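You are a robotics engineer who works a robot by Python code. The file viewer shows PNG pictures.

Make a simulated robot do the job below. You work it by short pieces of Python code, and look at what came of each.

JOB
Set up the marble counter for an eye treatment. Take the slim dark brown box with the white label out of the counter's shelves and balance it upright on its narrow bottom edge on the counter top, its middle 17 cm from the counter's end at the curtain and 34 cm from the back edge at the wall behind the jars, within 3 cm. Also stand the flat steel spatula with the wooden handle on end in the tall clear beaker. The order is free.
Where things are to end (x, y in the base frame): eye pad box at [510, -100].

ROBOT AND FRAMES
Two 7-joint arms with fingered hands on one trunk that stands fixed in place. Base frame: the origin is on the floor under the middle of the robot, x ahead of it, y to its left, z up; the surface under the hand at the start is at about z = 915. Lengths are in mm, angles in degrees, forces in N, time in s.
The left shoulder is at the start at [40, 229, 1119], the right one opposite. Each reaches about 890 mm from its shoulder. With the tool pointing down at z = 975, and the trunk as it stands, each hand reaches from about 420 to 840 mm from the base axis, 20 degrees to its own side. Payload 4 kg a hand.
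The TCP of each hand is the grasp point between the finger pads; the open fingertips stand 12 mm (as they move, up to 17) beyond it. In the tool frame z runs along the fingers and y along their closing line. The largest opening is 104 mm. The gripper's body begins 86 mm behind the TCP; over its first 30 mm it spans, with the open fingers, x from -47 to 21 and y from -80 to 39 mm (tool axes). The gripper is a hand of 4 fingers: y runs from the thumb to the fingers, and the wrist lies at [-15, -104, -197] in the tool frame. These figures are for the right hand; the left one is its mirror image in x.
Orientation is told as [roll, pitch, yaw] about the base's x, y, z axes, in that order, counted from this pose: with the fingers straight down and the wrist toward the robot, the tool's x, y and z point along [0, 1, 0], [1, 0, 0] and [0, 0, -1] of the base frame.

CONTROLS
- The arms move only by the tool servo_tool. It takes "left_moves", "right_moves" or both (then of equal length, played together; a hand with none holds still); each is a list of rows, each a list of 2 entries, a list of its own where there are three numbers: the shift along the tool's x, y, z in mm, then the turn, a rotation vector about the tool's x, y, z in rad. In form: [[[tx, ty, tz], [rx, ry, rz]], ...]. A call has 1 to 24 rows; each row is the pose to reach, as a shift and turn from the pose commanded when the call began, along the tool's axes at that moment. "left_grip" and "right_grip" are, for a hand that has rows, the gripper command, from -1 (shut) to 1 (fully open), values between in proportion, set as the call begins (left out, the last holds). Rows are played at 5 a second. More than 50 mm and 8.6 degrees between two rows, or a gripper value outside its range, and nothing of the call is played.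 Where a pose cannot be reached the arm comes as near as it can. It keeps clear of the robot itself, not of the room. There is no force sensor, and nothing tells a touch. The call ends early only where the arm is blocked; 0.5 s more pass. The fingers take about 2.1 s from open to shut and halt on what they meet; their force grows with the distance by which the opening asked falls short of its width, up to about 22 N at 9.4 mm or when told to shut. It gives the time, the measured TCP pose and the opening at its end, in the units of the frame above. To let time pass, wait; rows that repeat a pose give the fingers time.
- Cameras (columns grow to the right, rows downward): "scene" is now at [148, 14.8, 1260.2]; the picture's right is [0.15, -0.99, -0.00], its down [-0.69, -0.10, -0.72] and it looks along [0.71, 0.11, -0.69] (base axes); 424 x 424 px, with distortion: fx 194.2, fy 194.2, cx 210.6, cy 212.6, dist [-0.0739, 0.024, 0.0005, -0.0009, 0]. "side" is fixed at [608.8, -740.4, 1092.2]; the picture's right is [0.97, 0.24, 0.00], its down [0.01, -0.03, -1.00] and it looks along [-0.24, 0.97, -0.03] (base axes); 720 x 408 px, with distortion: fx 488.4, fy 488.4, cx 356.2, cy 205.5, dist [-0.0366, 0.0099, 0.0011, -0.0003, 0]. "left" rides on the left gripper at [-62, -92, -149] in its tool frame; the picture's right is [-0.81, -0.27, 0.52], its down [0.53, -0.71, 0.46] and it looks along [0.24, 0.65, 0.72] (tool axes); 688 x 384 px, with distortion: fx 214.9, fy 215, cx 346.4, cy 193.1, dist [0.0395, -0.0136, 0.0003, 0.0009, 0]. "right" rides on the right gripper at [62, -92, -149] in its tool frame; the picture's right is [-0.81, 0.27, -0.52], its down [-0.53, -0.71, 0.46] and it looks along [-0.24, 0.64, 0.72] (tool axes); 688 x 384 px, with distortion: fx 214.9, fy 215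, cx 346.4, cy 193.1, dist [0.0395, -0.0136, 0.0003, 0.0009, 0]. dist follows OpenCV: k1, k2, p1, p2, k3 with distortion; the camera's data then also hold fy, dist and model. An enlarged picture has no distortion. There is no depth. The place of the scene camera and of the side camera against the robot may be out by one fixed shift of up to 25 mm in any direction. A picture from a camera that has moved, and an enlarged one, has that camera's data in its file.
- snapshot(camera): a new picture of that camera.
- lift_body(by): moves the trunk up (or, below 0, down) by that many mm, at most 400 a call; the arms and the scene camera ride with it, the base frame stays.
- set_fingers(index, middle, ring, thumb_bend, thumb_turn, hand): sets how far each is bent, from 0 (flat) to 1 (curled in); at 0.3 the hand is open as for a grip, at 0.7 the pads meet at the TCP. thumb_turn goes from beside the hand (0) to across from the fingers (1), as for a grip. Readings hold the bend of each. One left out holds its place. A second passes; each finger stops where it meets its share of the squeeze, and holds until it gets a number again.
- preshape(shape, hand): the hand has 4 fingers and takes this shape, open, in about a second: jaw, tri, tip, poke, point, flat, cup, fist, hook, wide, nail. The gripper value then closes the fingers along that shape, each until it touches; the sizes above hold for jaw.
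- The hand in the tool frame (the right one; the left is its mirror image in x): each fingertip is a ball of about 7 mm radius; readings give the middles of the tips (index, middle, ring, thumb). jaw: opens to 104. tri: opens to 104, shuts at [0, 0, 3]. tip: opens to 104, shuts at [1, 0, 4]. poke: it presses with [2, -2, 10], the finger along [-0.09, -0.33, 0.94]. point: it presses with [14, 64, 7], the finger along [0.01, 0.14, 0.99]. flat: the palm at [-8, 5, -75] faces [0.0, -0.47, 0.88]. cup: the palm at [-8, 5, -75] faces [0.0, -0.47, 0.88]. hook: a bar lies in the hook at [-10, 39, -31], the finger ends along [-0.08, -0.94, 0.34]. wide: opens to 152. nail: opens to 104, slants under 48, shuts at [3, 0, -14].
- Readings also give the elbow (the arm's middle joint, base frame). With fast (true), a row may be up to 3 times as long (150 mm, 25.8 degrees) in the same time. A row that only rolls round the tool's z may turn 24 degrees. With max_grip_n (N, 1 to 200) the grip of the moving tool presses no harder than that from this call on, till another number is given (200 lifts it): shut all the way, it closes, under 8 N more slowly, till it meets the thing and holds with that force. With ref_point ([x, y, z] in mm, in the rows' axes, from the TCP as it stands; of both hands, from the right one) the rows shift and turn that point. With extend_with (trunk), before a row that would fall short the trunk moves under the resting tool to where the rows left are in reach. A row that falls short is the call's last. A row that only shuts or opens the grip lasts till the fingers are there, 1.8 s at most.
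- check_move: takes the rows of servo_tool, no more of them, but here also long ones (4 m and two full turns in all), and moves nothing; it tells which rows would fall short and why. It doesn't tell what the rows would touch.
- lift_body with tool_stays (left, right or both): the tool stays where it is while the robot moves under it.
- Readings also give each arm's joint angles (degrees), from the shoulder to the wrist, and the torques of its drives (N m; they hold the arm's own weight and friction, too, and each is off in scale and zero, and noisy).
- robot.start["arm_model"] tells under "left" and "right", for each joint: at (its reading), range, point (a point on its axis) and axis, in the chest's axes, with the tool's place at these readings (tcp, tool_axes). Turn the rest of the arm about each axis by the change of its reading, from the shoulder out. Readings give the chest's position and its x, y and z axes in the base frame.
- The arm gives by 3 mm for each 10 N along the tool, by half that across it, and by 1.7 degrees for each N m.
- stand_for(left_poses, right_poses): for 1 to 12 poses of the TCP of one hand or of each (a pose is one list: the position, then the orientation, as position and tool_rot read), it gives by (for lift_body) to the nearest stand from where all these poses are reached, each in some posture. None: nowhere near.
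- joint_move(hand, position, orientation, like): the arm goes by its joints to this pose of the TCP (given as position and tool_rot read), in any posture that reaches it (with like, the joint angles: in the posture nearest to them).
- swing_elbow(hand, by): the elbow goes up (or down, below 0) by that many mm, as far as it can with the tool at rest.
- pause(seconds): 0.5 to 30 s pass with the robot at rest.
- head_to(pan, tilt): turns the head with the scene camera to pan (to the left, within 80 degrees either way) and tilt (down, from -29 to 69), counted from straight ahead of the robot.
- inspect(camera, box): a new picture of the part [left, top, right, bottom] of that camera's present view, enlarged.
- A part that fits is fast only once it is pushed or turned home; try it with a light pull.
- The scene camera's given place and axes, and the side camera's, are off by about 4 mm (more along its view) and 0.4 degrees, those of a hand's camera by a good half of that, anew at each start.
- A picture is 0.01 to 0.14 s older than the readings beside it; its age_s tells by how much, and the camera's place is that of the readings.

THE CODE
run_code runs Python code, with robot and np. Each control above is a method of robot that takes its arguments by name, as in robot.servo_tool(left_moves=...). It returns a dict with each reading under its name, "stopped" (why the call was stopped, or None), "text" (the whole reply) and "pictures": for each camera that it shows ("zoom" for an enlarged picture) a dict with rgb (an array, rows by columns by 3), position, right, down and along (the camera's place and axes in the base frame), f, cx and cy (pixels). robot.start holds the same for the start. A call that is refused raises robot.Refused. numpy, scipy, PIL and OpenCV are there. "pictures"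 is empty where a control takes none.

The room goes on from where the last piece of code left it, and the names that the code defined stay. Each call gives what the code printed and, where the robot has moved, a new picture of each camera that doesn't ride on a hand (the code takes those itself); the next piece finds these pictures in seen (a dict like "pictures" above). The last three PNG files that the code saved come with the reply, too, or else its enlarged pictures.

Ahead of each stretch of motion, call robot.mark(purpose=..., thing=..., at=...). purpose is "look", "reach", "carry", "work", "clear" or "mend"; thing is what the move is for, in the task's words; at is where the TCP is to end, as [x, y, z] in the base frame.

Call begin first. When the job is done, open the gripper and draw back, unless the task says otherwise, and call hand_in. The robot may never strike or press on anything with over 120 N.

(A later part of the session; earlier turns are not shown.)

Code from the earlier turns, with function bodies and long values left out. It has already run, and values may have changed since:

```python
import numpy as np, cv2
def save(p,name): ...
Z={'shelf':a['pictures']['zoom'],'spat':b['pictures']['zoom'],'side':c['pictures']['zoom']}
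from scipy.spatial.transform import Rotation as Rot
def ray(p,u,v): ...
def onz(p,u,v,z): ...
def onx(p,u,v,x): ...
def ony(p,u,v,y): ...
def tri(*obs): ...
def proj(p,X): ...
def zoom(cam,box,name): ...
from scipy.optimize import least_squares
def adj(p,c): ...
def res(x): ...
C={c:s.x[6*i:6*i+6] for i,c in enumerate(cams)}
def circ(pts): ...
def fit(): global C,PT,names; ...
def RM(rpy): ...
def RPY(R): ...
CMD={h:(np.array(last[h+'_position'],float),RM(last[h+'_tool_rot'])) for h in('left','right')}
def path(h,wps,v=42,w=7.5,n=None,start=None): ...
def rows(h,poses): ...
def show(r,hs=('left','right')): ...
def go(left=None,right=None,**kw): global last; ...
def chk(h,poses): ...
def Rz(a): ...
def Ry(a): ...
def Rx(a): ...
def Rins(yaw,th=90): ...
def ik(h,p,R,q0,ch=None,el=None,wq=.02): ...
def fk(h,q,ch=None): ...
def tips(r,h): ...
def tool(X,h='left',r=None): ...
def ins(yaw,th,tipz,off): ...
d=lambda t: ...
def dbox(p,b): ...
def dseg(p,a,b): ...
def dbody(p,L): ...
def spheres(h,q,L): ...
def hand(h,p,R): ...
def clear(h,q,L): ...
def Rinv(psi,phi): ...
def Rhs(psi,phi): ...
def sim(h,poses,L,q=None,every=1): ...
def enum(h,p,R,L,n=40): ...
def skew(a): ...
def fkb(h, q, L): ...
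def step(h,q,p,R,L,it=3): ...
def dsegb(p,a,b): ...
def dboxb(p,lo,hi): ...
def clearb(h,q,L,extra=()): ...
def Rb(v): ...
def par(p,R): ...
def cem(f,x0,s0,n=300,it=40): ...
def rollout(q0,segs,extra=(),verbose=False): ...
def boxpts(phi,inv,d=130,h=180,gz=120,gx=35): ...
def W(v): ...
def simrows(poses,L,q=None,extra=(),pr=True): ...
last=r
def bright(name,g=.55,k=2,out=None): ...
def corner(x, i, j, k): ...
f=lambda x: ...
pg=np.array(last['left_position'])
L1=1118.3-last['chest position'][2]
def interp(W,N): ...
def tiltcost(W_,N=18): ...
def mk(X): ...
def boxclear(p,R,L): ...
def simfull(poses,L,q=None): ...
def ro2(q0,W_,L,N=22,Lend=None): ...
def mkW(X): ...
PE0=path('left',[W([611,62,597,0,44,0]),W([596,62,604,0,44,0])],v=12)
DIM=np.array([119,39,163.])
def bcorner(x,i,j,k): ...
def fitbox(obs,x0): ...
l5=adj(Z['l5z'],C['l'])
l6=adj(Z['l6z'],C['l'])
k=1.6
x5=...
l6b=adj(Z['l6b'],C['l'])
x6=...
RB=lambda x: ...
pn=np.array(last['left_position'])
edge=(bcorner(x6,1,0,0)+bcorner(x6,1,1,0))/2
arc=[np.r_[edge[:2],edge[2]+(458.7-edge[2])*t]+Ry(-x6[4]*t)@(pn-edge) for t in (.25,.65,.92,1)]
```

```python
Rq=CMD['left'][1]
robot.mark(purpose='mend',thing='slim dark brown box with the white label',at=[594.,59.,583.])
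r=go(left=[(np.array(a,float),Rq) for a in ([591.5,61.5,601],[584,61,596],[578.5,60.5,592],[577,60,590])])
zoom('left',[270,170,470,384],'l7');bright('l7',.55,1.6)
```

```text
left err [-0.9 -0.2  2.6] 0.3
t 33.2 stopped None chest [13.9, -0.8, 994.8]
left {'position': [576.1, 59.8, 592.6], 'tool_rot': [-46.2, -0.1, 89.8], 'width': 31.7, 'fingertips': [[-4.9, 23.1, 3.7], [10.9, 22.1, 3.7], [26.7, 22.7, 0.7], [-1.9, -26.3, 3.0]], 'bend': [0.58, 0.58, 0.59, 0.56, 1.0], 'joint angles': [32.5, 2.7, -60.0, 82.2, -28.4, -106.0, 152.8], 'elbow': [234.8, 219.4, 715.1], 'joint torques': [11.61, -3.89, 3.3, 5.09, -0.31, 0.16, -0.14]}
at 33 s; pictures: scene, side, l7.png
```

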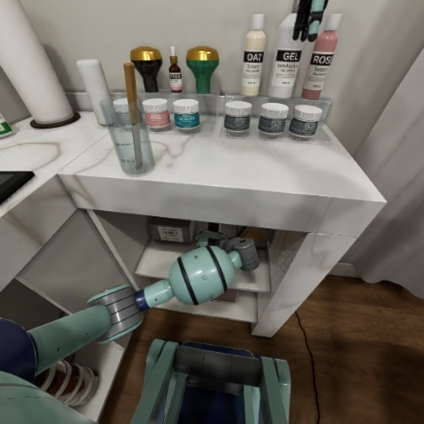

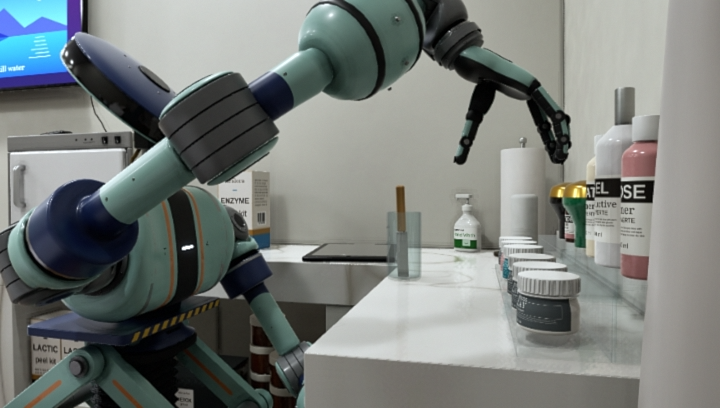

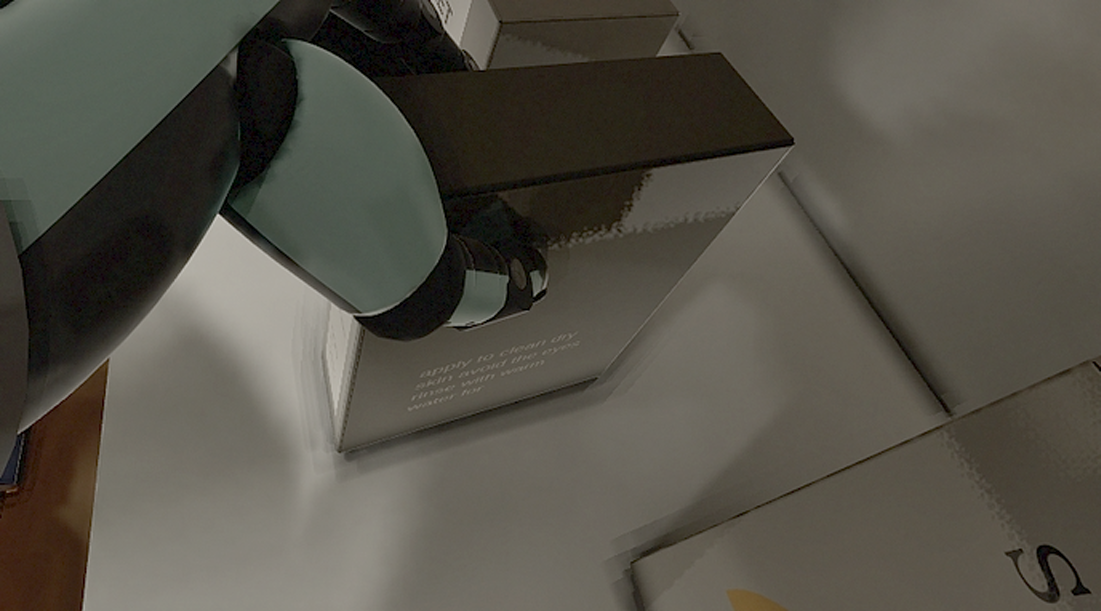

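```python
l7=adj(Z['l7'],C['l'])
x7=fitbox([(l7,(1,1,1),722/k,53/k),(l7,(1,0,1),795/k,145/k),(l7,(1,0,0),598/k,378/k),(l7,(0,0,0),339/k,452/k),(l7,(0,1,0),323/k,355/k)],x6)
print([np.round(bcorner(x7,i,j,0),1).tolist() for i in(0,1) for j in (0,1)])
pn=np.array(last['left_position']);print(RB(x7).T@(pn-x7[:3]))
```

```text
box [600.5  58.  540.    1.9   1.5  -2.6] res [-1.   1.6  0.8 -0.9  1.  -0.5 -0.5  0.6 -0.2 -1. ]
[[539.7, 32.8, 461.0], [538.4, 71.8, 459.3], [658.6, 36.7, 457.9], [657.2, 75.7, 456.2]]
[-25.7   0.3  52. ]
at 33 s; pictures: none, as the robot has not moved
```

```python
r=go(left=[CMD['left']],left_grip=0.15)
zoom('left',[270,170,470,384],'l8');bright('l8',.55,1.6)
```

```text
left err [ 0.3  0.5 -0.9] 0.3
t 34.8 stopped None chest [13.9, 0.3, 994.7]
left {'position': [577.3, 60.5, 589.1], 'tool_rot': [-45.8, -0.1, 89.8], 'width': 59.0, 'fingertips': [[-5.4, 36.9, 3.7], [11.1, 36.9, 3.7], [26.8, 37.5, -0.1], [-0.2, -38.2, 2.6]], 'bend': [0.47, 0.47, 0.47, 0.48, 1.0], 'joint angles': [32.5, 2.7, -59.9, 81.8, -28.1, -105.7, 152.8], 'elbow': [234.8, 219.4, 715.1], 'joint torques': [13.29, -4.69, 3.39, 7.0, -1.07, 0.13, -0.01]}
at 35 s; pictures: scene, side, l8.png
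```

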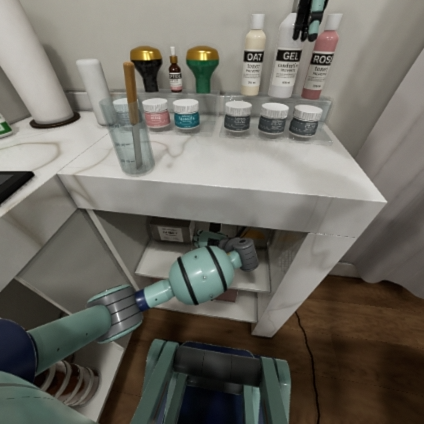

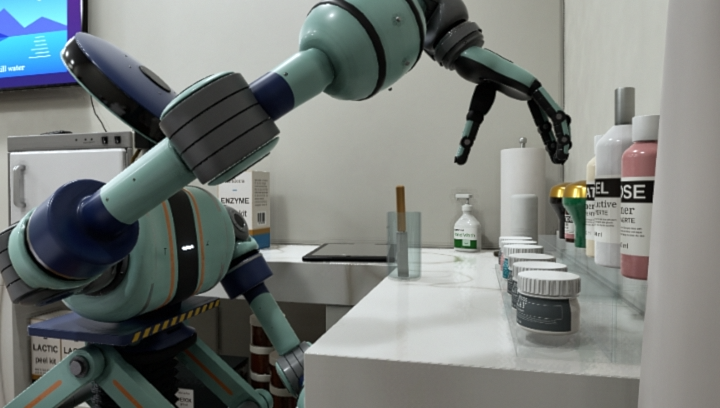

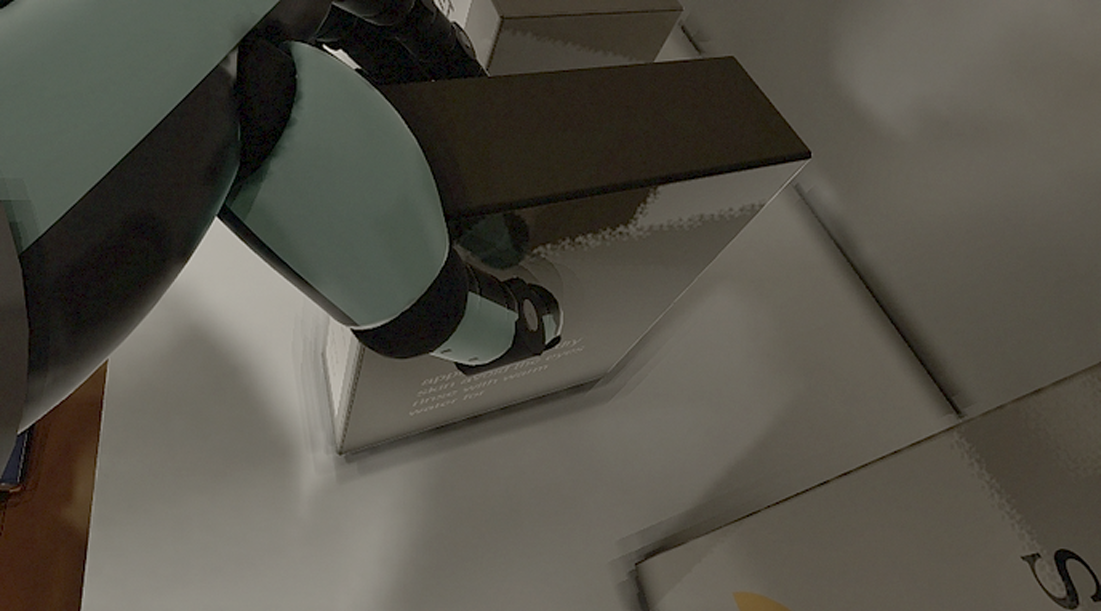

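```python
l8=adj(Z['l8'],C['l'])
obs=[(l8,(1,1,1),734/k,56/k),(l8,(1,0,1),812/k,157/k),(l8,(1,0,0),599/k,381/k),(l8,(0,0,0),340/k,455/k),(l8,(0,1,0),324/k,358/k)]
x8=fitbox(obs,x7)
g=lambda x:np.concatenate([(proj(p,bcorner(np.r_[x,0,0],*c))[0]-[u,v]) for p,c,u,v in obs])
s=least_squares(g,x8[:4]);x8=np.r_[s.x,0,0];print(x8,np.round(s.fun,1))
tgt=x8[:3]+RB(x8)@np.array([-5.5,0,43]);Rq2=Rinv(x8[3],44)
print(tgt,'corners in tool',[Rq2.T@(bcorner(x8,0,j,1)-tgt) for j in(0,1)])
```

```text
box [602.   56.7 539.3   2.1   1.7  -1.1] res [-0.3  2.8  0.2 -1.6  2.  -1.1 -0.9  1.4 -0.7 -1.7]
[599.4  55.2 541.2   2.1   0.    0. ] [-0.8  1.8  0.4  0.4  3.3 -2.9 -1.3  1.5 -1.1 -2. ]
[593.9  55.  584.2] corners in tool [array([  9.8, -19.5, -65.6]), array([  9.8,  19.5, -65.6])]
at 35 s; pictures: none, as the robot has not moved
```

```python
robot.mark(purpose='mend',thing='slim dark brown box with the white label',at=[594.,56.,584.])
Rq2=Rinv(2,44)
r=go(left=path('left',[(np.array([594.2,56.,585.]),Rq2)],v=10))
zoom('left',[270,140,490,384],'l9');bright('l9',.55,1.6)
```

```text
left err [ 0.7 -0.2 -1.8] 0.37
t 35.9 stopped None chest [13.9, 0.3, 994.7]
left {'position': [594.9, 55.8, 583.2], 'tool_rot': [-46.1, -0.2, 91.7], 'width': 59.1, 'fingertips': [[-5.4, 36.9, 3.7], [11.1, 36.9, 3.7], [26.8, 37.5, -0.1], [-0.2, -38.2, 2.6]], 'bend': [0.47, 0.47, 0.47, 0.47, 1.0], 'joint angles': [34.2, -0.4, -58.7, 74.7, -28.3, -103.7, 154.6], 'elbow': [247.4, 200.8, 720.0], 'joint torques': [14.01, -5.09, 3.24, 7.23, -0.99, 0.12, -0.04]}
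at 36 s; pictures: scene, side, l9.png
```

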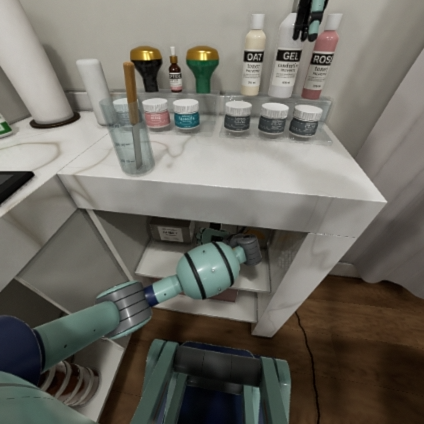

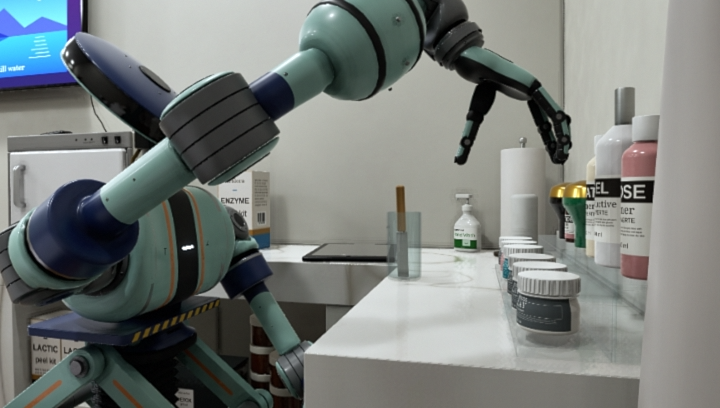

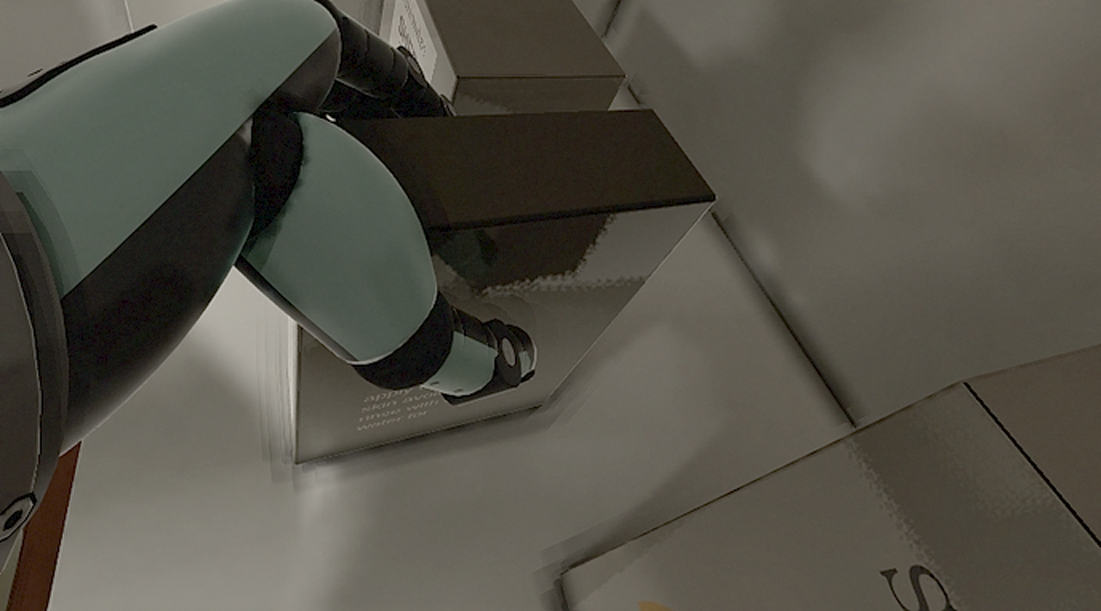

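```python
l9=adj(Z['l9'],C['l'])
x9=fitbox([(l9,(1,1,1),652/k,109/k),(l9,(1,0,1),717/k,200/k),(l9,(1,0,0),541/k,407/k),(l9,(0,0,0),296/k,463/k),(l9,(0,1,1),334/k,120/k)],x8)
r=go(left=[CMD['left']],left_grip=-1,max_grip_n=200)
zoom('left',[270,140,490,384],'l10');bright('l10',.55,1.6);r10=r
robot.mark(purpose='carry',thing='slim dark brown box with the white label',at=[505.,-100.,1040.])
r=go(left=[(np.array([594.,56.,z]),Rq2) for z in (589,597,603,605)])
zoom('left',[270,140,490,384],'l11');bright('l11',.55,1.6)
```

```text
box [603.8  58.5 535.    3.3   3.8  -1.5] res [ 1.1  5.   0.2 -2.2 -1.4 -1.9  1.8  1.3 -1.5 -1.7]
left err [ 0.5  0.1 -1.9] 0.3
t 37.6 stopped None chest [13.9, 0.3, 994.7]
left {'position': [594.7, 56.1, 583.1], 'tool_rot': [-45.9, -0.2, 91.8], 'width': 33.0, 'fingertips': [[-5.5, 22.7, 2.9], [11.5, 22.8, 3.9], [26.9, 21.7, 1.0], [-0.7, -27.0, 2.0]], 'bend': [0.58, 0.58, 0.59, 0.56, 1.0], 'joint angles': [34.2, -0.4, -58.8, 74.8, -28.3, -103.7, 154.5], 'elbow': [247.7, 203.0, 723.4], 'joint torques': [13.96, -5.61, 3.7, 6.91, -1.16, 0.18, 0.1]}
left err [ 0.1  0.1 -0.9] 0.24
t 38.8 stopped None chest [14.1, 0.3, 994.4]
left {'position': [594.1, 56.1, 604.1], 'tool_rot': [-45.9, -0.2, 91.9], 'width': 32.5, 'fingertips': [[-5.5, 22.7, 2.9], [11.5, 22.8, 3.9], [26.9, 21.7, 1.0], [-0.7, -27.0, 2.0]], 'bend': [0.58, 0.58, 0.58, 0.55, 1.0], 'joint angles': [35.6, 0.4, -59.0, 78.2, -27.1, -106.7, 152.8], 'elbow': [251.2, 205.1, 722.1], 'joint torques': [14.6, -5.62, 3.92, 7.47, -1.33, 0.08, 0.04]}
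at 39 s; pictures: scene, side, l10.png, l11.png
```

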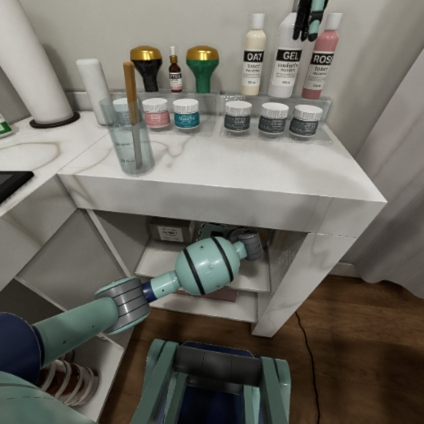

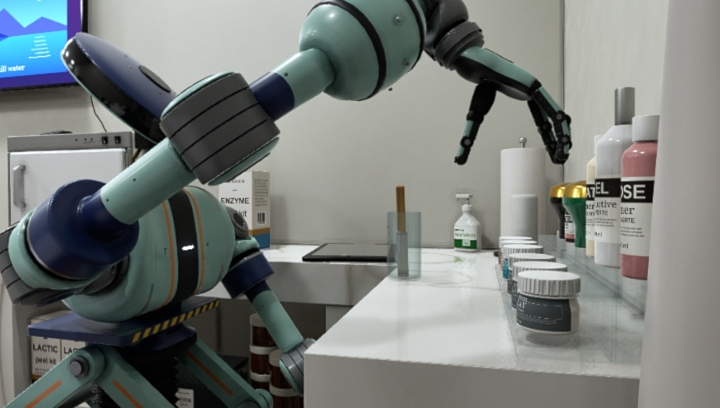

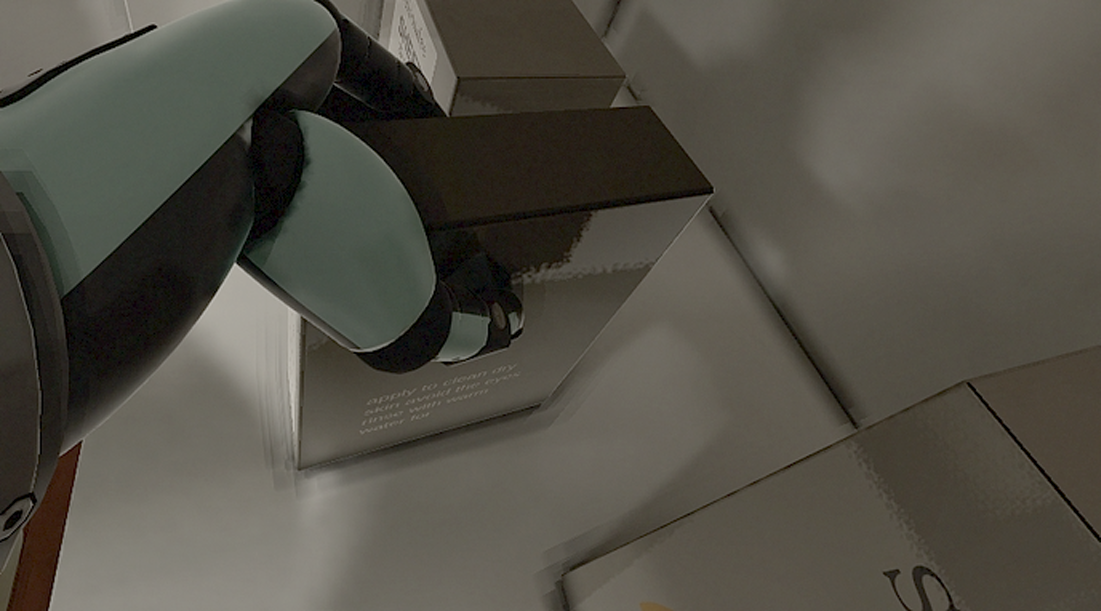

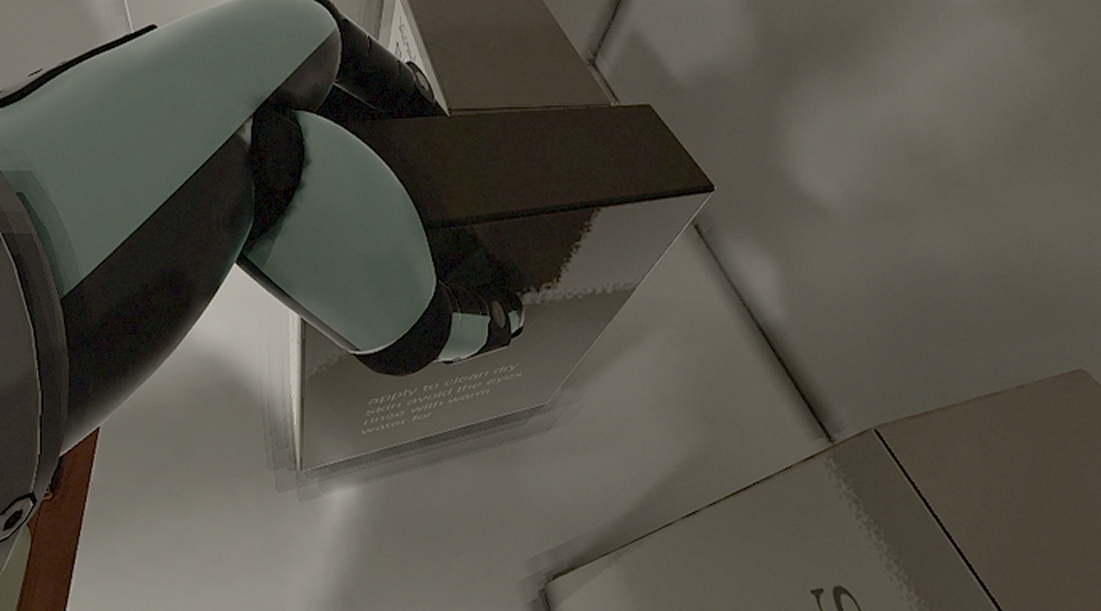

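```python
pg=np.array(r10['left_position']);RG=RM(r10['left_tool_rot']);xg=np.array([600.5,55.3,540.5,3.3,0,-.5])
BP=np.array([RG.T@(bcorner(xg,i,j,k_)-pg) for i in (0,.5,1) for j in(0,1) for k_ in (0,.5,1)]);UPt=RG.T@RB(xg)[:,2]
cur=par(*CMD['left']);q1=np.array(last['left_joint angles']);L1=1118.3-last['chest position'][2]
def mkW(X):
    n=len(X);T=lambda a:np.tile(np.array(a,float),(n,1,1))
    return np.concatenate([T([cur]),X.reshape(n,-1,6),T([[295,-210,745,-106,50,0]])],1)
def ro3(X):
    W_=mkW(X);V,RR=interp(W_,22);t=np.degrees(np.arccos(np.clip((RR@UPt)[...,2],-1,1)))
    return ro2(q1,W_,L1)[0]+1.5*(np.maximum(0,t-10)**2).sum(1)
x0=np.array([[550,40,610,-6,47,12],[495,-35,628,-26,58,20],[372,-68,700,-82,55,-18]],float).ravel()
best=cem(ro3,x0,[12,15,12,7,5,7]*3,n=220,it=45);BE=mkW(best[1][None])[0];print(best[0],BE)
PE=path('left',[W(v) for v in BE[1:]],v=34,w=6.8)
print(len(PE));q=simfull(PE,L1,q1)
if len(PE)<=24: chk('left',PE)
```

```text
4119.215409533193 [[ 594.    56.   605.     2.    44.     0. ]
 [ 570.3   60.1  603.1   -2.4   45.9    9.6]
 [ 516.7  -48.6  624.4  -33.5   57.2   17.6]
 [ 389.3  -63.1  709.3  -68.    54.7   -8.1]
 [ 295.  -210.   745.  -106.    50.     0. ]]
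21
[590.  58. 604.   1.  44.   2.] [  35.    2.  -60.   80.  -27. -107.  152.] [261. 212. 718.] env 33 15 body 47 3 box (19, 3, 299, 1)
[578.  60. 603.  -0.  45.   7.] [  34.    5.  -63.   85.  -28. -107.  147.] [256. 231. 714.] env 40 15 body 55 5 box (16, 3, 287, 4)
[567.  59. 603.  -3.  46.  11.] [  34.    8.  -66.   89.  -27. -106.  143.] [252. 249. 712.] env 44 15 body 44 5 box (14, 3, 276, 7)
[559.  49. 604.  -7.  48.  14.] [  34.   10.  -68.   93.  -27. -104.  139.] [251. 259. 712.] env 44 15 body 37 5 box (13, 3, 267, 10)
[553.  32. 606. -12.  50.  16.] [  35.   10.  -70.   95.  -25. -103.  135.] [254. 262. 714.] env 43 15 body 33 5 box (13, 3, 260, 12)
[546.  10. 609. -16.  52.  18.] [  36.   10.  -72.   96.  -24. -101.  131.] [258. 261. 717.] env 40 15 body 32 5 box (14, 3, 254, 14)
[539. -13. 613. -22.  54.  19.] [ 37.  10. -73.  98. -22. -99. 127.] [263. 258. 721.] env 35 15 body 33 5 box (16, 3, 248, 15)
[529. -36. 618. -28.  56.  19.] [ 38.   9. -74. 100. -19. -98. 123.] [267. 255. 724.] env 29 15 body 35 5 box (20, 3, 240, 16)
[508. -51. 629. -36.  58.  16.] [ 38.  10. -74. 105. -15. -98. 119.] [268. 261. 725.] env 25 15 body 35 5 box (30, 3, 222, 16)
[481. -54. 647. -44.  58.  10.] [  37.   12.  -74.  112.  -12. -100.  117.] [264. 270. 723.] env 36 15 body 33 5 box (39, 1, 197, 15)
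[454. -56. 667. -52.  57.   4.] [  36.   13.  -72.  119.  -10. -103.  116.] [260. 276. 721.] env 40 9 body 34 5 box (37, 1, 167, 13)
[428. -58. 686. -59.  56.  -2.] [  35.   13.  -71.  125.   -7. -106.  115.] [256. 279. 718.] env 29 9 body 37 5 box (36, 1, 138, 12)
[400. -61. 704. -65.  55.  -7.] [  35.   13.  -71.  130.   -5. -108.  115.] [252. 279. 716.] env 31 9 body 39 5 box (33, 1, 111, 12)
[372. -71. 717. -73.  54. -10.] [  34.   13.  -71.  135.   -2. -108.  113.] [249. 278. 714.] env 42 3 body 38 5 box (40, 1, 87, 12)
[350. -89. 727. -80.  53. -10.] [  34.   12.  -72.  137.    0. -107.  111.] [251. 272. 714.] env 48 3 body 38 5 box (37, 1, 72, 11)
[ 333. -110.  734.  -86.   51.  -10.] [  35.   11.  -73.  137.    2. -103.  109.] [255. 265. 715.] env 55 3 body 38 5 box (57, 1, 61, 10)
[ 320. -132.  738.  -91.   51.   -8.] [  36.    9.  -74.  136.    5. -100.  106.] [260. 257. 718.] env 62 10 body 40 5 box (78, 1, 56, 9)
[ 310. -155.  742.  -96.   50.   -6.] [ 38.   8. -75. 134.   7. -95. 103.] [266. 249. 723.] env 65 10 body 43 5 box (96, 1, 55, 8)
[ 302. -179.  744. -101.   50.   -4.] [ 39.   7. -76. 132.  10. -90. 100.] [274. 240. 728.] env 60 10 body 48 5 box (104, 0, 57, 7)
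[ 297. -202.  745. -105.   50.   -1.] [ 41.   5. -77. 129.  12. -85.  96.] [282. 230. 735.] env 60 10 body 53 5 box (102, 1, 67, 6)
[ 295. -210.  745. -106.   50.    0.] [ 42.   4. -77. 127.  13. -83.  95.] [285. 226. 737.] env 61 10 body 55 5 box (100, 1, 71, 6)
every row is in reach
left fingertips at the last pose, as now bent (base frame): [[316.0, -223.0, 745.0], [320.0, -211.0, 733.0], [323.0, -197.0, 725.0], [270.0, -206.0, 741.0]]
at 39 s; pictures: scene, side
```

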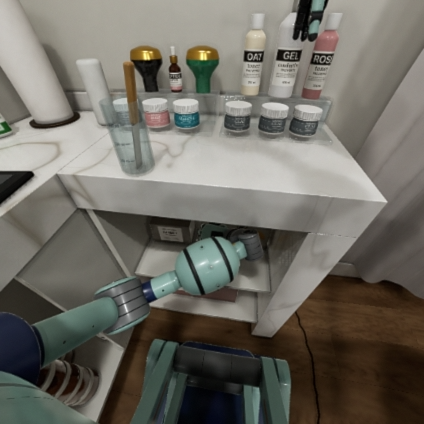

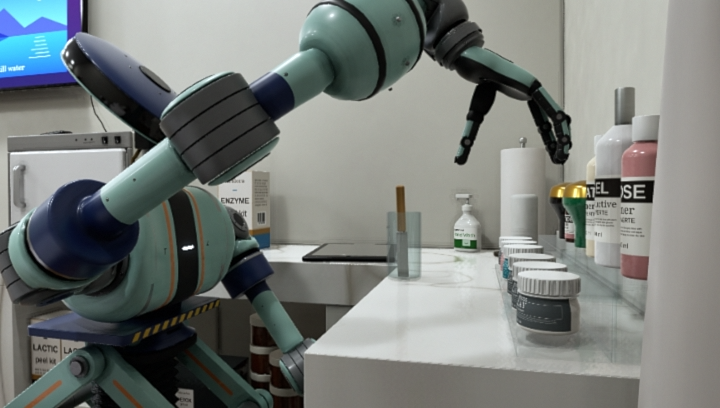

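```python
r=go(left=PE)
zoom('left',[270,140,490,384],'l12');bright('l12',.8,1.6)
q=np.array(last['left_joint angles'])
for L in (L1,60,0,-65):
    de,db=clearb('left',q[None],L);print(L,np.round(de[0]),np.round(db[0]),boxclear(CMD['left'][0]+[0,0,L1-L],CMD['left'][1],L))
```

```text
left err [ 2.6 -1.9 -2.1] 0.24
t 44.1 stopped None chest [13.9, 0.2, 994.7]
left {'position': [297.6, -211.9, 742.9], 'tool_rot': [-39.8, 0.1, -15.9], 'width': 30.5, 'fingertips': [[-5.7, 21.7, 4.0], [11.5, 22.8, 3.9], [27.0, 21.6, 0.3], [-0.3, -25.9, 3.3]], 'bend': [0.58, 0.58, 0.59, 0.55, 1.0], 'joint angles': [41.5, 4.5, -77.5, 127.0, 12.8, -82.7, 94.5], 'elbow': [276.0, 227.1, 741.5], 'joint torques': [10.01, -5.19, 5.78, 6.16, -0.89, 1.14, 0.03]}
123.89999999999998 [ 82.  94. 117.  93. 136. 113. 123. 146. 123.  74.  60. 101.  93. 147.
 144. 192.] [110.  76.  70.  54.  69.  62.  98. 114. 122. 138. 120.  97.  96.  76.] (100, 1, 71, 6)
60 [ 90.  94. 117.  93. 132. 112. 122. 147. 122.  73.  60. 100.  92. 146.
 144. 198.] [121.  89.  89.  71.  83.  63. 114. 135. 140. 153. 135. 112. 113.  77.] (100, 1, 77, 6)
0 [119. 106. 117.  92. 131. 113. 127. 164. 128.  73.  59. 100.  92. 147.
 143. 219.] [132. 105. 107.  87.  84.  64. 120. 155. 160. 170. 153. 128. 130.  78.] (100, 1, 87, 6)
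-65 [165. 140. 129.  91. 132. 133. 152. 199. 156.  98.  69. 100.  92. 146.
 152. 255.] [139. 124. 127.  93.  85.  65. 121. 177. 183. 191. 174. 148. 150.  79.] (100, 1, 104, 6)
at 44 s; pictures: scene, side, l12.png
```

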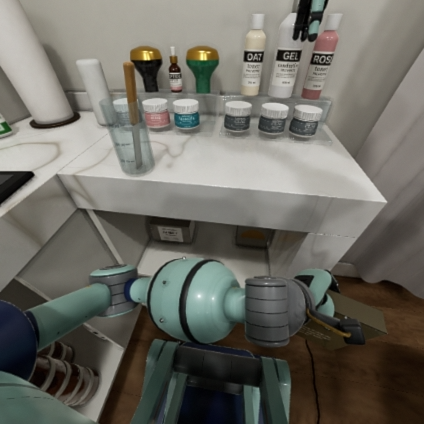

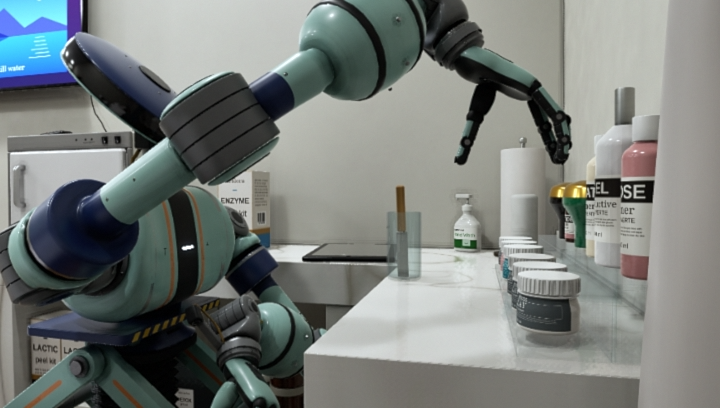

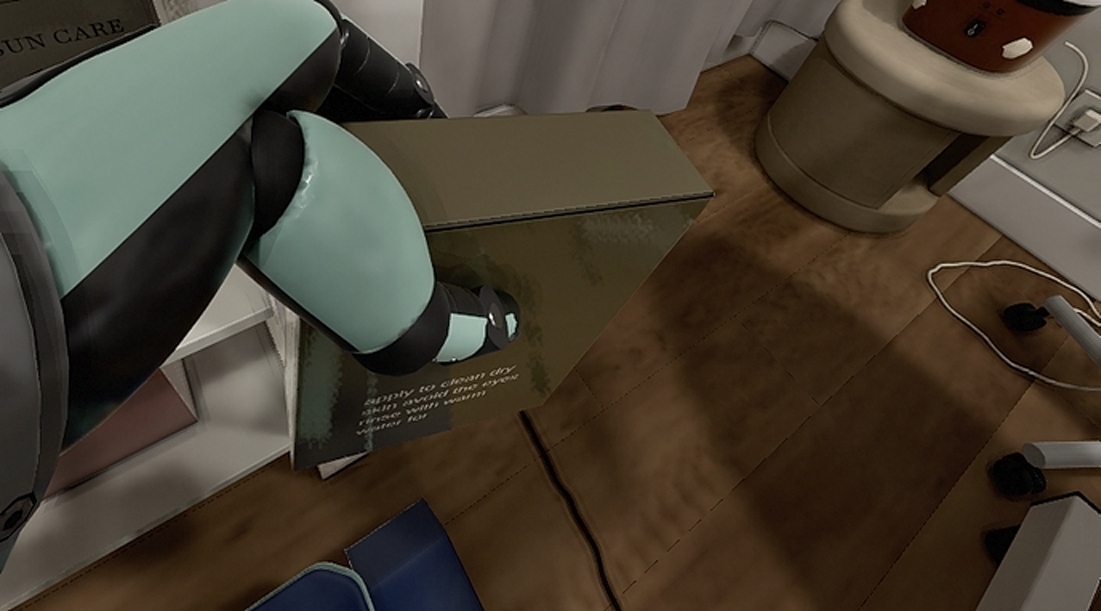

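```python
def armgap(qLft,L):
    A=spheres('left',qLft,L);B=spheres('right',np.array(last['right_joint angles']),L)
    return min((round(np.linalg.norm(a[1]-b[1])-a[2]-b[2]),a[0],b[0]) for a in A[2:] for b in B)
Cb=RG.T@(xg[:3]-pg);RbT=RG.T@RB(xg)   # box centre and axes in the tool frame
def placepose(psi,zb,xy=(510,-100)):
    R=Rz(psi)@RbT.T;return np.r_[xy,zb+81.5]-R@Cb,R
for L2 in (-65,-110):
    st=(CMD['left'][0]+[0,0,L1-L2],CMD['left'][1])
    PF=path('left',[W([318,-195,1055,-92,46,0]),W([420,-140,1085,-42,44,0]),placepose(0,945)],start=st,v=40,w=7.5)
    print(L2,len(PF));q=np.array(last['left_joint angles'])
    for p,R in PF+[placepose(0,915.5),(placepose(0,915.5)[0]+[-90,0,60],placepose(0,915.5)[1])]:
        q=simfull([(p,R)],L2,q);print('      gap',armgap(q,L2))
```

```text
-65 17
[ 296. -209.  947. -105.   50.    0.] [ 42.   3. -77. 129.  13. -86.  95.] [289. 220. 928.] env 80 10 body 55 7 box (100, 0, 105, 6)
      gap (96, 'cam', 'up1')
[ 301. -206.  986. -102.   49.    0.] [ 44.   0. -73. 131.  14. -93.  97.] [299. 202. 939.] env 79 3 body 41 7 box (99, 0, 114, 5)
      gap (75, 'cam', 'up1')
[ 307. -202. 1024.  -98.   48.    0.] [  47.   -3.  -69.  133.   15. -100.  100.] [309. 181. 953.] env 69 3 body 33 7 box (97, 0, 132, 4)
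      gap (62, 'cam', 'up1')
[ 318. -195. 1055.  -92.   46.   -0.] [  49.   -7.  -66.  133.   13. -107.  103.] [315. 161. 965.] env 63 3 body 30 7 box (95, 0, 152, 2)
      gap (59, 'cam', 'up1')
[ 332. -187. 1065.  -85.   45.   -1.] [  49.   -8.  -66.  133.    9. -112.  107.] [317. 153. 970.] env 62 3 body 27 7 box (77, 0, 161, 1)
      gap (61, 'cam', 'up1')
[ 346. -179. 1072.  -78.   44.   -1.] [  51.  -10.  -66.  132.    5. -117.  110.] [319. 144. 976.] env 61 3 body 25 7 box (60, 0, 171, 1)
      gap (62, 'cam', 'up1')
[ 361. -171. 1077.  -70.   44.   -1.] [  52.  -11.  -67.  131.    1. -122.  113.] [321. 135. 983.] env 61 3 body 25 7 box (46, 0, 180, 1)
      gap (60, 'cam', 'up2')
[ 376. -163. 1080.  -63.   44.   -0.] [  53.  -12.  -67.  128.   -3. -126.  116.] [324. 127. 990.] env 61 3 body 29 7 box (41, 0, 190, 1)
      gap (57, 'cam', 'up2')
[ 391. -155. 1083.  -55.   44.   -0.] [  54.  -14.  -67.  125.   -6. -130.  118.] [326. 121. 997.] env 61 3 body 36 7 box (43, 0, 200, 1)
      gap (57, 'cam', 'up2')
[ 407. -147. 1085.  -48.   44.   -0.] [  55.  -15.  -67.  122.   -9. -133.  120.] [ 328.  114. 1004.] env 62 3 body 47 7 box (44, 0, 211, 1)
      gap (57, 'wrist', 'up1')
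[ 423. -138. 1085.  -41.   44.   -0.] [  56.  -16.  -67.  118.  -12. -136.  123.] [ 330.  109. 1010.] env 63 3 body 62 7 box (45, 0, 222, 1)
      gap (51, 'wrist', 'up1')
[ 439. -131. 1084.  -33.   44.   -0.] [  57.  -17.  -66.  113.  -15. -138.  125.] [ 331.  104. 1016.] env 65 3 body 80 6 box (44, 0, 233, 1)
      gap (48, 'wrist', 'up1')
[ 454. -123. 1083.  -26.   44.    0.] [  58.  -18.  -66.  108.  -17. -140.  127.] [ 331.   98. 1021.] env 67 3 body 92 6 box (42, 0, 245, 1)
      gap (41, 'wrist', 'up2')
[ 469. -116. 1080.  -18.   44.    0.] [  59.  -19.  -65.  102.  -19. -141.  130.] [ 331.   92. 1026.] env 71 3 body 107 6 box (40, 0, 256, 1)
      gap (41, 'wrist', 'up2')
[ 484. -108. 1076.  -11.   44.    1.] [  59.  -20.  -64.   96.  -21. -143.  133.] [ 330.   84. 1031.] env 76 3 body 118 2 box (36, 0, 269, 0)
      gap (48, 'wrist', 'up2')
[ 499. -102. 1071.   -3.   44.    1.] [  60.  -22.  -63.   89.  -23. -143.  136.] [ 329.   76. 1036.] env 83 3 body 115 2 box (31, 0, 282, 0)
      gap (63, 'wrist', 'up2')
[ 504.  -99. 1069.   -1.   44.    1.] [  60.  -22.  -62.   87.  -24. -143.  137.] [ 328.   73. 1038.] env 85 3 body 113 2 box (29, 0, 285, 0)
      gap (67, 'wrist', 'elbow')
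[ 504.  -99. 1040.   -1.   44.    1.] [  56.  -21.  -64.   87.  -25. -141.  139.] [ 320.   78. 1019.] env 88 3 body 114 2 box (0, 0, 275, 0)
      gap (83, 'wrist', 'up2')
[ 414.  -99. 1100.   -1.   44.    1.] [  62.  -26.  -67.   98.  -27. -159.  134.] [ 323.   55. 1049.] env 102 3 body 88 6 box (60, 0, 222, 0)
      gap (-10, 'wrist', 'up2')
-110 16
[ 298. -208.  991. -104.   49.    0.] [ 42.   3. -77. 129.  12. -86.  96.] [288. 220. 971.] env 90 3 body 54 7 box (100, 0, 121, 5)
      gap (97, 'cam', 'up1')
[ 307. -202. 1029.  -98.   48.    0.] [ 43.   0. -73. 132.  11. -94.  99.] [294. 203. 979.] env 84 3 body 39 7 box (97, 0, 132, 4)
      gap (78, 'cam', 'up1')
[ 319. -194. 1056.  -92.   46.   -0.] [  44.   -2.  -71.  133.    8. -101.  103.] [298. 187. 984.] env 80 3 body 30 7 box (94, 0, 145, 2)
      gap (70, 'cam', 'up1')
[ 333. -186. 1064.  -85.   45.   -1.] [  44.   -4.  -71.  133.    4. -106.  107.] [297. 178. 985.] env 81 3 body 26 7 box (76, 0, 153, 1)
      gap (70, 'cam', 'up1')
[ 347. -178. 1071.  -78.   44.   -1.] [  44.   -5.  -71.  132.   -1. -111.  110.] [297. 168. 988.] env 81 3 body 23 7 box (59, 0, 163, 1)
      gap (69, 'cam', 'up1')
[ 361. -170. 1076.  -70.   44.   -1.] [  45.   -7.  -71.  131.   -5. -116.  113.] [299. 157. 992.] env 80 3 body 22 7 box (46, 0, 173, 1)
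      gap (69, 'cam', 'up1')
[ 376. -163. 1080.  -63.   44.   -1.] [  46.   -9.  -71.  128.   -9. -120.  115.] [301. 147. 998.] env 79 3 body 25 7 box (41, 0, 183, 1)
      gap (71, 'cam', 'up1')
[ 392. -155. 1083.  -55.   44.   -0.] [  47.  -11.  -71.  125.  -12. -124.  117.] [ 303.  137. 1004.] env 78 3 body 31 7 box (43, 0, 194, 1)
      gap (70, 'cam', 'up2')
[ 407. -146. 1085.  -48.   44.   -0.] [  48.  -12.  -71.  122.  -16. -128.  120.] [ 305.  129. 1010.] env 78 3 body 42 7 box (44, 0, 206, 1)
      gap (67, 'wrist', 'up1')
[ 423. -138. 1085.  -41.   44.   -0.] [  49.  -13.  -70.  118.  -19. -131.  122.] [ 307.  121. 1015.] env 79 3 body 57 7 box (45, 0, 218, 1)
      gap (61, 'wrist', 'up1')
[ 439. -130. 1084.  -33.   44.   -0.] [  49.  -15.  -69.  113.  -21. -133.  124.] [ 308.  114. 1021.] env 81 3 body 76 7 box (44, 0, 230, 1)
      gap (59, 'wrist', 'up1')
[ 454. -123. 1083.  -26.   44.    0.] [  50.  -16.  -68.  108.  -24. -135.  127.] [ 308.  106. 1026.] env 83 3 body 91 6 box (42, 0, 243, 1)
      gap (61, 'wrist', 'up1')
[ 470. -116. 1080.  -18.   44.    0.] [  51.  -18.  -67.  102.  -26. -137.  129.] [ 308.   98. 1031.] env 87 3 body 106 6 box (39, 0, 256, 1)
      gap (63, 'wrist', 'up2')
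[ 485. -108. 1076.  -11.   44.    1.] [  51.  -19.  -65.   96.  -28. -138.  132.] [ 308.   89. 1037.] env 92 3 body 109 2 box (36, 0, 269, 0)
      gap (70, 'wrist', 'up2')
[ 499. -102. 1071.   -3.   44.    1.] [  52.  -21.  -64.   89.  -30. -139.  136.] [ 307.   79. 1043.] env 98 3 body 108 2 box (31, 0, 283, 0)
      gap (84, 'wrist', 'up2')
[ 504.  -99. 1069.   -1.   44.    1.] [  52.  -22.  -63.   87.  -31. -139.  137.] [ 306.   75. 1046.] env 101 3 body 108 2 box (29, 0, 288, 0)
      gap (91, 'wrist', 'up2')
[ 504.  -99. 1040.   -1.   44.    1.] [  49.  -21.  -64.   86.  -31. -136.  140.] [ 297.   80. 1029.] env 95 12 body 101 2 box (0, 0, 280, 0)
      gap (109, 'wrist', 'up2')
[ 414.  -99. 1100.   -1.   44.    1.] [  53.  -24.  -69.   99.  -35. -155.  133.] [ 301.   61. 1051.] env 114 3 body 84 6 box (60, 0, 217, 0)
      gap (14, 'wrist', 'up2')
at 44 s; pictures: none, as the robot has not moved
```

```python
for L2,psi in ((-40,-90),(-110,-90)):
    st=(CMD['left'][0]+[0,0,L1-L2],CMD['left'][1])
    PF=path('left',[W([335,-185,1060,-100,46,0]),W([425,-135,1088,-95,44,0]),placepose(psi,945)],start=st,v=40,w=7.5)
    print(L2,len(PF));q=np.array(last['left_joint angles'])
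    pp,Rp=placepose(psi,915.5)
    for p,R in PF+[(pp,Rp),(pp+[0,30,45],Rp),(pp+[-10,55,95],Rp),(pp+[-70,65,130],Rp)]:
        q=simfull([(p,R)],L2,q)
    print('      gap',armgap(q,L2))
```

```text
-40 11
[ 295. -210.  922. -106.   50.   -0.] [ 42.   3. -76. 129.  14. -85.  95.] [290. 220. 904.] env 69 10 body 56 7 box (101, 1, 97, 6)
[ 298. -208.  959. -105.   49.   -0.] [ 45.   1. -73. 131.  17. -91.  96.] [302. 205. 916.] env 75 3 body 47 7 box (99, 0, 105, 5)
[ 305. -204.  997. -104.   48.   -0.] [ 48.  -1. -68. 132.  21. -96.  96.] [314. 192. 931.] env 64 3 body 47 7 box (94, 0, 124, 4)
[ 317. -196. 1032. -102.   47.   -0.] [  51.   -3.  -63.  132.   24. -100.   97.] [326. 183. 948.] env 52 3 body 57 7 box (84, 0, 150, 3)
[ 337. -184. 1062. -100.   46.    0.] [  53.   -3.  -58.  132.   27. -102.   97.] [336. 182. 962.] env 42 3 body 75 7 box (71, 0, 180, 2)
[ 367. -167. 1077.  -98.   45.    0.] [  54.   -1.  -53.  131.   30. -101.   95.] [343. 197. 968.] env 35 3 body 102 7 box (54, 0, 210, 1)
[ 399. -149. 1085.  -96.   44.    0.] [ 55.   2. -49. 129.  33. -99.  92.] [346. 216. 971.] env 32 3 body 124 6 box (46, 0, 238, 1)
[ 433. -131. 1088.  -95.   44.   -0.] [ 55.   4. -45. 126.  35. -96.  89.] [347. 234. 972.] env 31 3 body 146 6 box (47, 0, 265, 1)
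[ 467. -114. 1084.  -93.   44.    0.] [ 54.   7. -43. 123.  36. -93.  86.] [345. 252. 971.] env 32 5 body 168 6 box (43, 0, 290, 1)
[ 500.  -99. 1074.  -91.   44.    1.] [ 54.  10. -41. 119.  36. -89.  83.] [342. 267. 969.] env 14 5 body 185 2 box (33, 0, 315, 0)
[ 511.  -94. 1069.  -91.   44.    1.] [ 53.  10. -41. 118.  37. -87.  81.] [341. 271. 968.] env 8 5 body 186 2 box (29, 0, 323, 0)
[ 511.  -94. 1040.  -91.   44.    1.] [ 50.  12. -42. 118.  34. -84.  80.] [327. 279. 950.] env 1 5 body 182 2 box (0, 0, 312, 0)
[ 511.  -64. 1085.  -91.   44.    1.] [ 54.  13. -37. 120.  41. -89.  80.] [341. 291. 974.] env 14 5 body 197 2 box (44, 0, 330, 0)
[ 501.  -39. 1135.  -91.   44.    1.] [ 59.  14. -33. 122.  47. -95.  82.] [ 357.  298. 1004.] env 26 5 body 205 5 box (94, 0, 342, 0)
[ 441.  -29. 1170.  -91.   44.    1.] [  64.   13.  -30.  131.   52. -106.   90.] [ 369.  292. 1027.] env 28 3 body 151 7 box (130, 0, 278, 0)
      gap (135, 'kn', 'th')
-110 10
[ 298. -208.  990. -105.   49.    0.] [ 42.   4. -76. 129.  13. -85.  95.] [289. 223. 972.] env 89 3 body 58 7 box (99, 0, 121, 5)
[ 308. -201. 1022. -103.   48.    0.] [ 44.   3. -73. 131.  16. -89.  96.] [299. 218. 982.] env 79 3 body 55 7 box (91, 0, 135, 4)
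[ 325. -191. 1051. -101.   47.   -0.] [ 46.   3. -68. 132.  19. -91.  97.] [308. 218. 991.] env 70 3 body 62 7 box (78, 0, 156, 3)
[ 350. -176. 1069.  -99.   45.    0.] [ 47.   4. -64. 132.  22. -92.  97.] [316. 229. 999.] env 62 3 body 80 7 box (62, 0, 183, 2)
[ 379. -160. 1080.  -97.   45.    0.] [ 48.   7. -59. 131.  25. -90.  95.] [ 321.  245. 1006.] env 57 3 body 104 7 box (49, 0, 211, 1)
[ 409. -143. 1087.  -96.   44.    0.] [ 49.  10. -56. 129.  28. -88.  93.] [ 324.  262. 1012.] env 56 3 body 130 6 box (47, 0, 239, 1)
[ 440. -128. 1087.  -94.   44.    0.] [ 49.  12. -53. 127.  30. -85.  91.] [ 324.  279. 1015.] env 61 5 body 150 6 box (47, 0, 265, 1)
[ 471. -113. 1083.  -93.   44.    0.] [ 49.  15. -51. 123.  32. -81.  88.] [ 323.  293. 1017.] env 45 5 body 171 6 box (42, 0, 291, 1)
[ 501.  -99. 1073.  -91.   44.    1.] [ 49.  17. -50. 119.  33. -77.  86.] [ 320.  305. 1018.] env 30 5 body 191 6 box (33, 0, 317, 0)
[ 511.  -94. 1069.  -91.   44.    1.] [ 49.  17. -49. 118.  33. -76.  85.] [ 320.  308. 1018.] env 26 5 body 195 2 box (29, 0, 326, 0)
[ 511.  -94. 1040.  -91.   44.    1.] [ 46.  18. -51. 117.  31. -72.  84.] [ 306.  314. 1004.] env 20 5 body 192 2 box (0, 0, 319, 0)
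[ 511.  -64. 1085.  -91.   44.    1.] [ 50.  21. -46. 121.  38. -77.  84.] [ 318.  333. 1027.] env 30 5 body 202 6 box (44, 0, 330, 0)
[ 501.  -39. 1135.  -91.   44.    1.] [ 54.  23. -42. 124.  45. -83.  85.] [ 331.  345. 1053.] env 52 5 body 201 6 box (94, 0, 340, 0)
[ 441.  -29. 1170.  -91.   44.    1.] [ 57.  23. -39. 135.  48. -93.  93.] [ 339.  347. 1068.] env 88 3 body 166 7 box (130, 0, 281, 0)
      gap (180, 'kn', 'th')
at 44 s; pictures: none, as the robot has not moved
```

```python
for L2 in (-60,-110,-150):
  for psi in (-80,-70,-60,-50):
    st=(CMD['left'][0]+[0,0,L1-L2],CMD['left'][1])
    PF=path('left',[W([345,-180,1068,-99+(psi+90)*.1,46,0]),W([435,-132,1088,-93+(psi+90)*.5,44,0]),placepose(psi,945)],start=st,v=40,w=7.5)
    q=np.array([last['left_joint angles']]);pp,Rp=placepose(psi,915.5);m=[]
    for p,R in PF+[(pp,Rp),(pp-Rp[:,2]*45,Rp),(pp-Rp[:,2]*90+[0,0,15],Rp)]:
        q=step('left',q,p[None],R[None],L2,5)[0];de,db=clearb('left',q,L2);m.append([de.min(),db.min(),q[0,5],q[0,3]])
    m=np.array(m);print(L2,psi,'env',m[:,0].min().round(),'body',m[:,1].min().round(),'j6',m[:,2].min().round(),m[-3,2].round(),'j4',m[:,3].max().round())
```

```text
-60 -80 env 21.0 body 49.0 j6 -101.0 -87.0 j4 132.0
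-60 -70 env 36.0 body 49.0 j6 -107.0 -95.0 j4 132.0
-60 -60 env 25.0 body 49.0 j6 -118.0 -104.0 j4 133.0
-60 -50 env 20.0 body 49.0 j6 -128.0 -112.0 j4 133.0
-110 -80 env 32.0 body 56.0 j6 -94.0 -80.0 j4 132.0
-110 -70 env 46.0 body 56.0 j6 -100.0 -88.0 j4 133.0
-110 -60 env 53.0 body 55.0 j6 -112.0 -97.0 j4 134.0
-110 -50 env 44.0 body 55.0 j6 -122.0 -106.0 j4 133.0
-150 -80 env 43.0 body 61.0 j6 -87.0 -74.0 j4 131.0
-150 -70 env 56.0 body 61.0 j6 -94.0 -83.0 j4 133.0
-150 -60 env 72.0 body 61.0 j6 -106.0 -92.0 j4 134.0
-150 -50 env 68.0 body 61.0 j6 -117.0 -101.0 j4 133.0
at 44 s; pictures: none, as the robot has not moved
```

```python
robot.mark(purpose='carry',thing='slim dark brown box with the white label',at=[508.,-94.,1040.])
c0=last['chest position'][2];p_before=np.array(last['left_position'])
r=robot.lift_body(by=190);last=r;show(r)
dz=r['chest position'][2]-c0;L2=1118.3-r['chest position'][2]
CMD['left']=(np.array(r['left_position'],float),CMD['left'][1])
CMD['right']=(np.array(r['right_position'],float),CMD['right'][1])
PF=path('left',[W([345,-180,1068,-97,46,0]),W([435,-132,1088,-83,44,0]),placepose(-70,942)],v=38,w=7)
print(L2,len(PF));q=simfull(PF+[placepose(-70,915.5)],L2)
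chk('left',PF+[placepose(-70,915.5)]);
```

```text
t 47.0 stopped None chest [17.5, -0.4, 1183.6]
left {'position': [297.2, -210.6, 931.2], 'tool_rot': [-39.8, 0.1, -15.8], 'width': 30.5, 'fingertips': [[-5.7, 21.7, 4.0], [11.2, 22.4, 4.1], [27.0, 21.6, 0.3], [-0.3, -25.9, 3.3]], 'bend': [0.58, 0.58, 0.59, 0.55, 1.0], 'joint angles': [41.7, 4.7, -78.2, 127.4, 12.5, -82.9, 95.3], 'elbow': [274.9, 228.7, 930.1], 'joint torques': [10.71, -6.13, 6.19, 6.79, -0.75, 0.96, 0.05]}
right {'position': [644.1, -102.9, 1314.9], 'tool_rot': [-0.2, 0.1, -0.1], 'width': 103.8, 'fingertips': [[6.1, 58.6, 2.8], [-10.9, 58.7, 3.8], [-27.0, 59.2, -0.3], [0.0, -59.9, 1.8]], 'bend': [0.3, 0.3, 0.3, 0.3, 0.97], 'joint angles': [115.7, 17.5, -71.4, 62.5, -107.4, 97.8, -138.1], 'elbow': [342.1, -305.1, 1339.6], 'joint torques': [19.84, -2.71, 5.14, 1.21, -0.31, -0.3, 0.08]}
-65.29999999999995 11
[ 297. -210.  943. -106.   50.    0.] [ 43.   4. -77. 128.  14. -84.  95.] [291. 223. 930.] env 76 10 body 59 7 box (98, 0, 106, 6)
[ 301. -207.  978. -105.   49.    0.] [ 45.   2. -73. 130.  17. -89.  96.] [303. 212. 942.] env 75 3 body 51 7 box (96, 0, 115, 5)
[ 310. -201. 1012. -103.   48.    0.] [ 48.   0. -69. 132.  20. -94.  97.] [314. 201. 955.] env 64 3 body 51 7 box (89, 0, 132, 4)
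[ 324. -193. 1044. -101.   47.    0.] [ 50.  -1. -65. 132.  23. -98.  98.] [325. 194. 969.] env 53 3 body 58 7 box (78, 0, 156, 3)
[ 346. -180. 1068.  -97.   46.   -0.] [  52.   -1.  -60.  132.   24. -101.   99.] [333. 196. 980.] env 45 3 body 72 7 box (68, 0, 182, 2)
[ 375. -163. 1080.  -92.   45.   -0.] [  53.    0.  -57.  132.   24. -101.   99.] [337. 206. 984.] env 41 3 body 90 7 box (53, 0, 207, 1)
[ 406. -147. 1086.  -87.   44.   -0.] [  53.    2.  -54.  130.   23. -102.  100.] [340. 218. 988.] env 38 3 body 109 7 box (45, 0, 232, 1)
[ 438. -131. 1088.  -83.   44.    0.] [  54.    4.  -52.  128.   22. -101.  100.] [342. 229. 990.] env 36 3 body 126 6 box (48, 0, 256, 1)
[ 469. -114. 1083.  -78.   44.    0.] [  53.    6.  -51.  126.   20. -100.  101.] [341. 241. 989.] env 37 3 body 140 6 box (42, 0, 278, 1)
[ 499.  -99. 1071.  -72.   44.    1.] [ 53.   8. -51. 123.  17. -98. 101.] [339. 252. 986.] env 40 3 body 154 6 box (31, 0, 297, 0)
[ 509.  -94. 1066.  -71.   44.    1.] [ 53.   8. -51. 122.  16. -98. 102.] [337. 255. 985.] env 42 3 body 158 6 box (26, 0, 303, 0)
[ 509.  -94. 1040.  -71.   44.    1.] [ 50.  10. -53. 122.  13. -94. 102.] [326. 264. 970.] env 37 5 body 158 6 box (0, 0, 294, 0)
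every row is in reach
left fingertips at the last pose, as now bent (base frame): [[531.0, -94.0, 1042.0], [527.0, -83.0, 1030.0], [523.0, -69.0, 1021.0], [484.0, -105.0, 1038.0]]
at 47 s; pictures: scene, side
```

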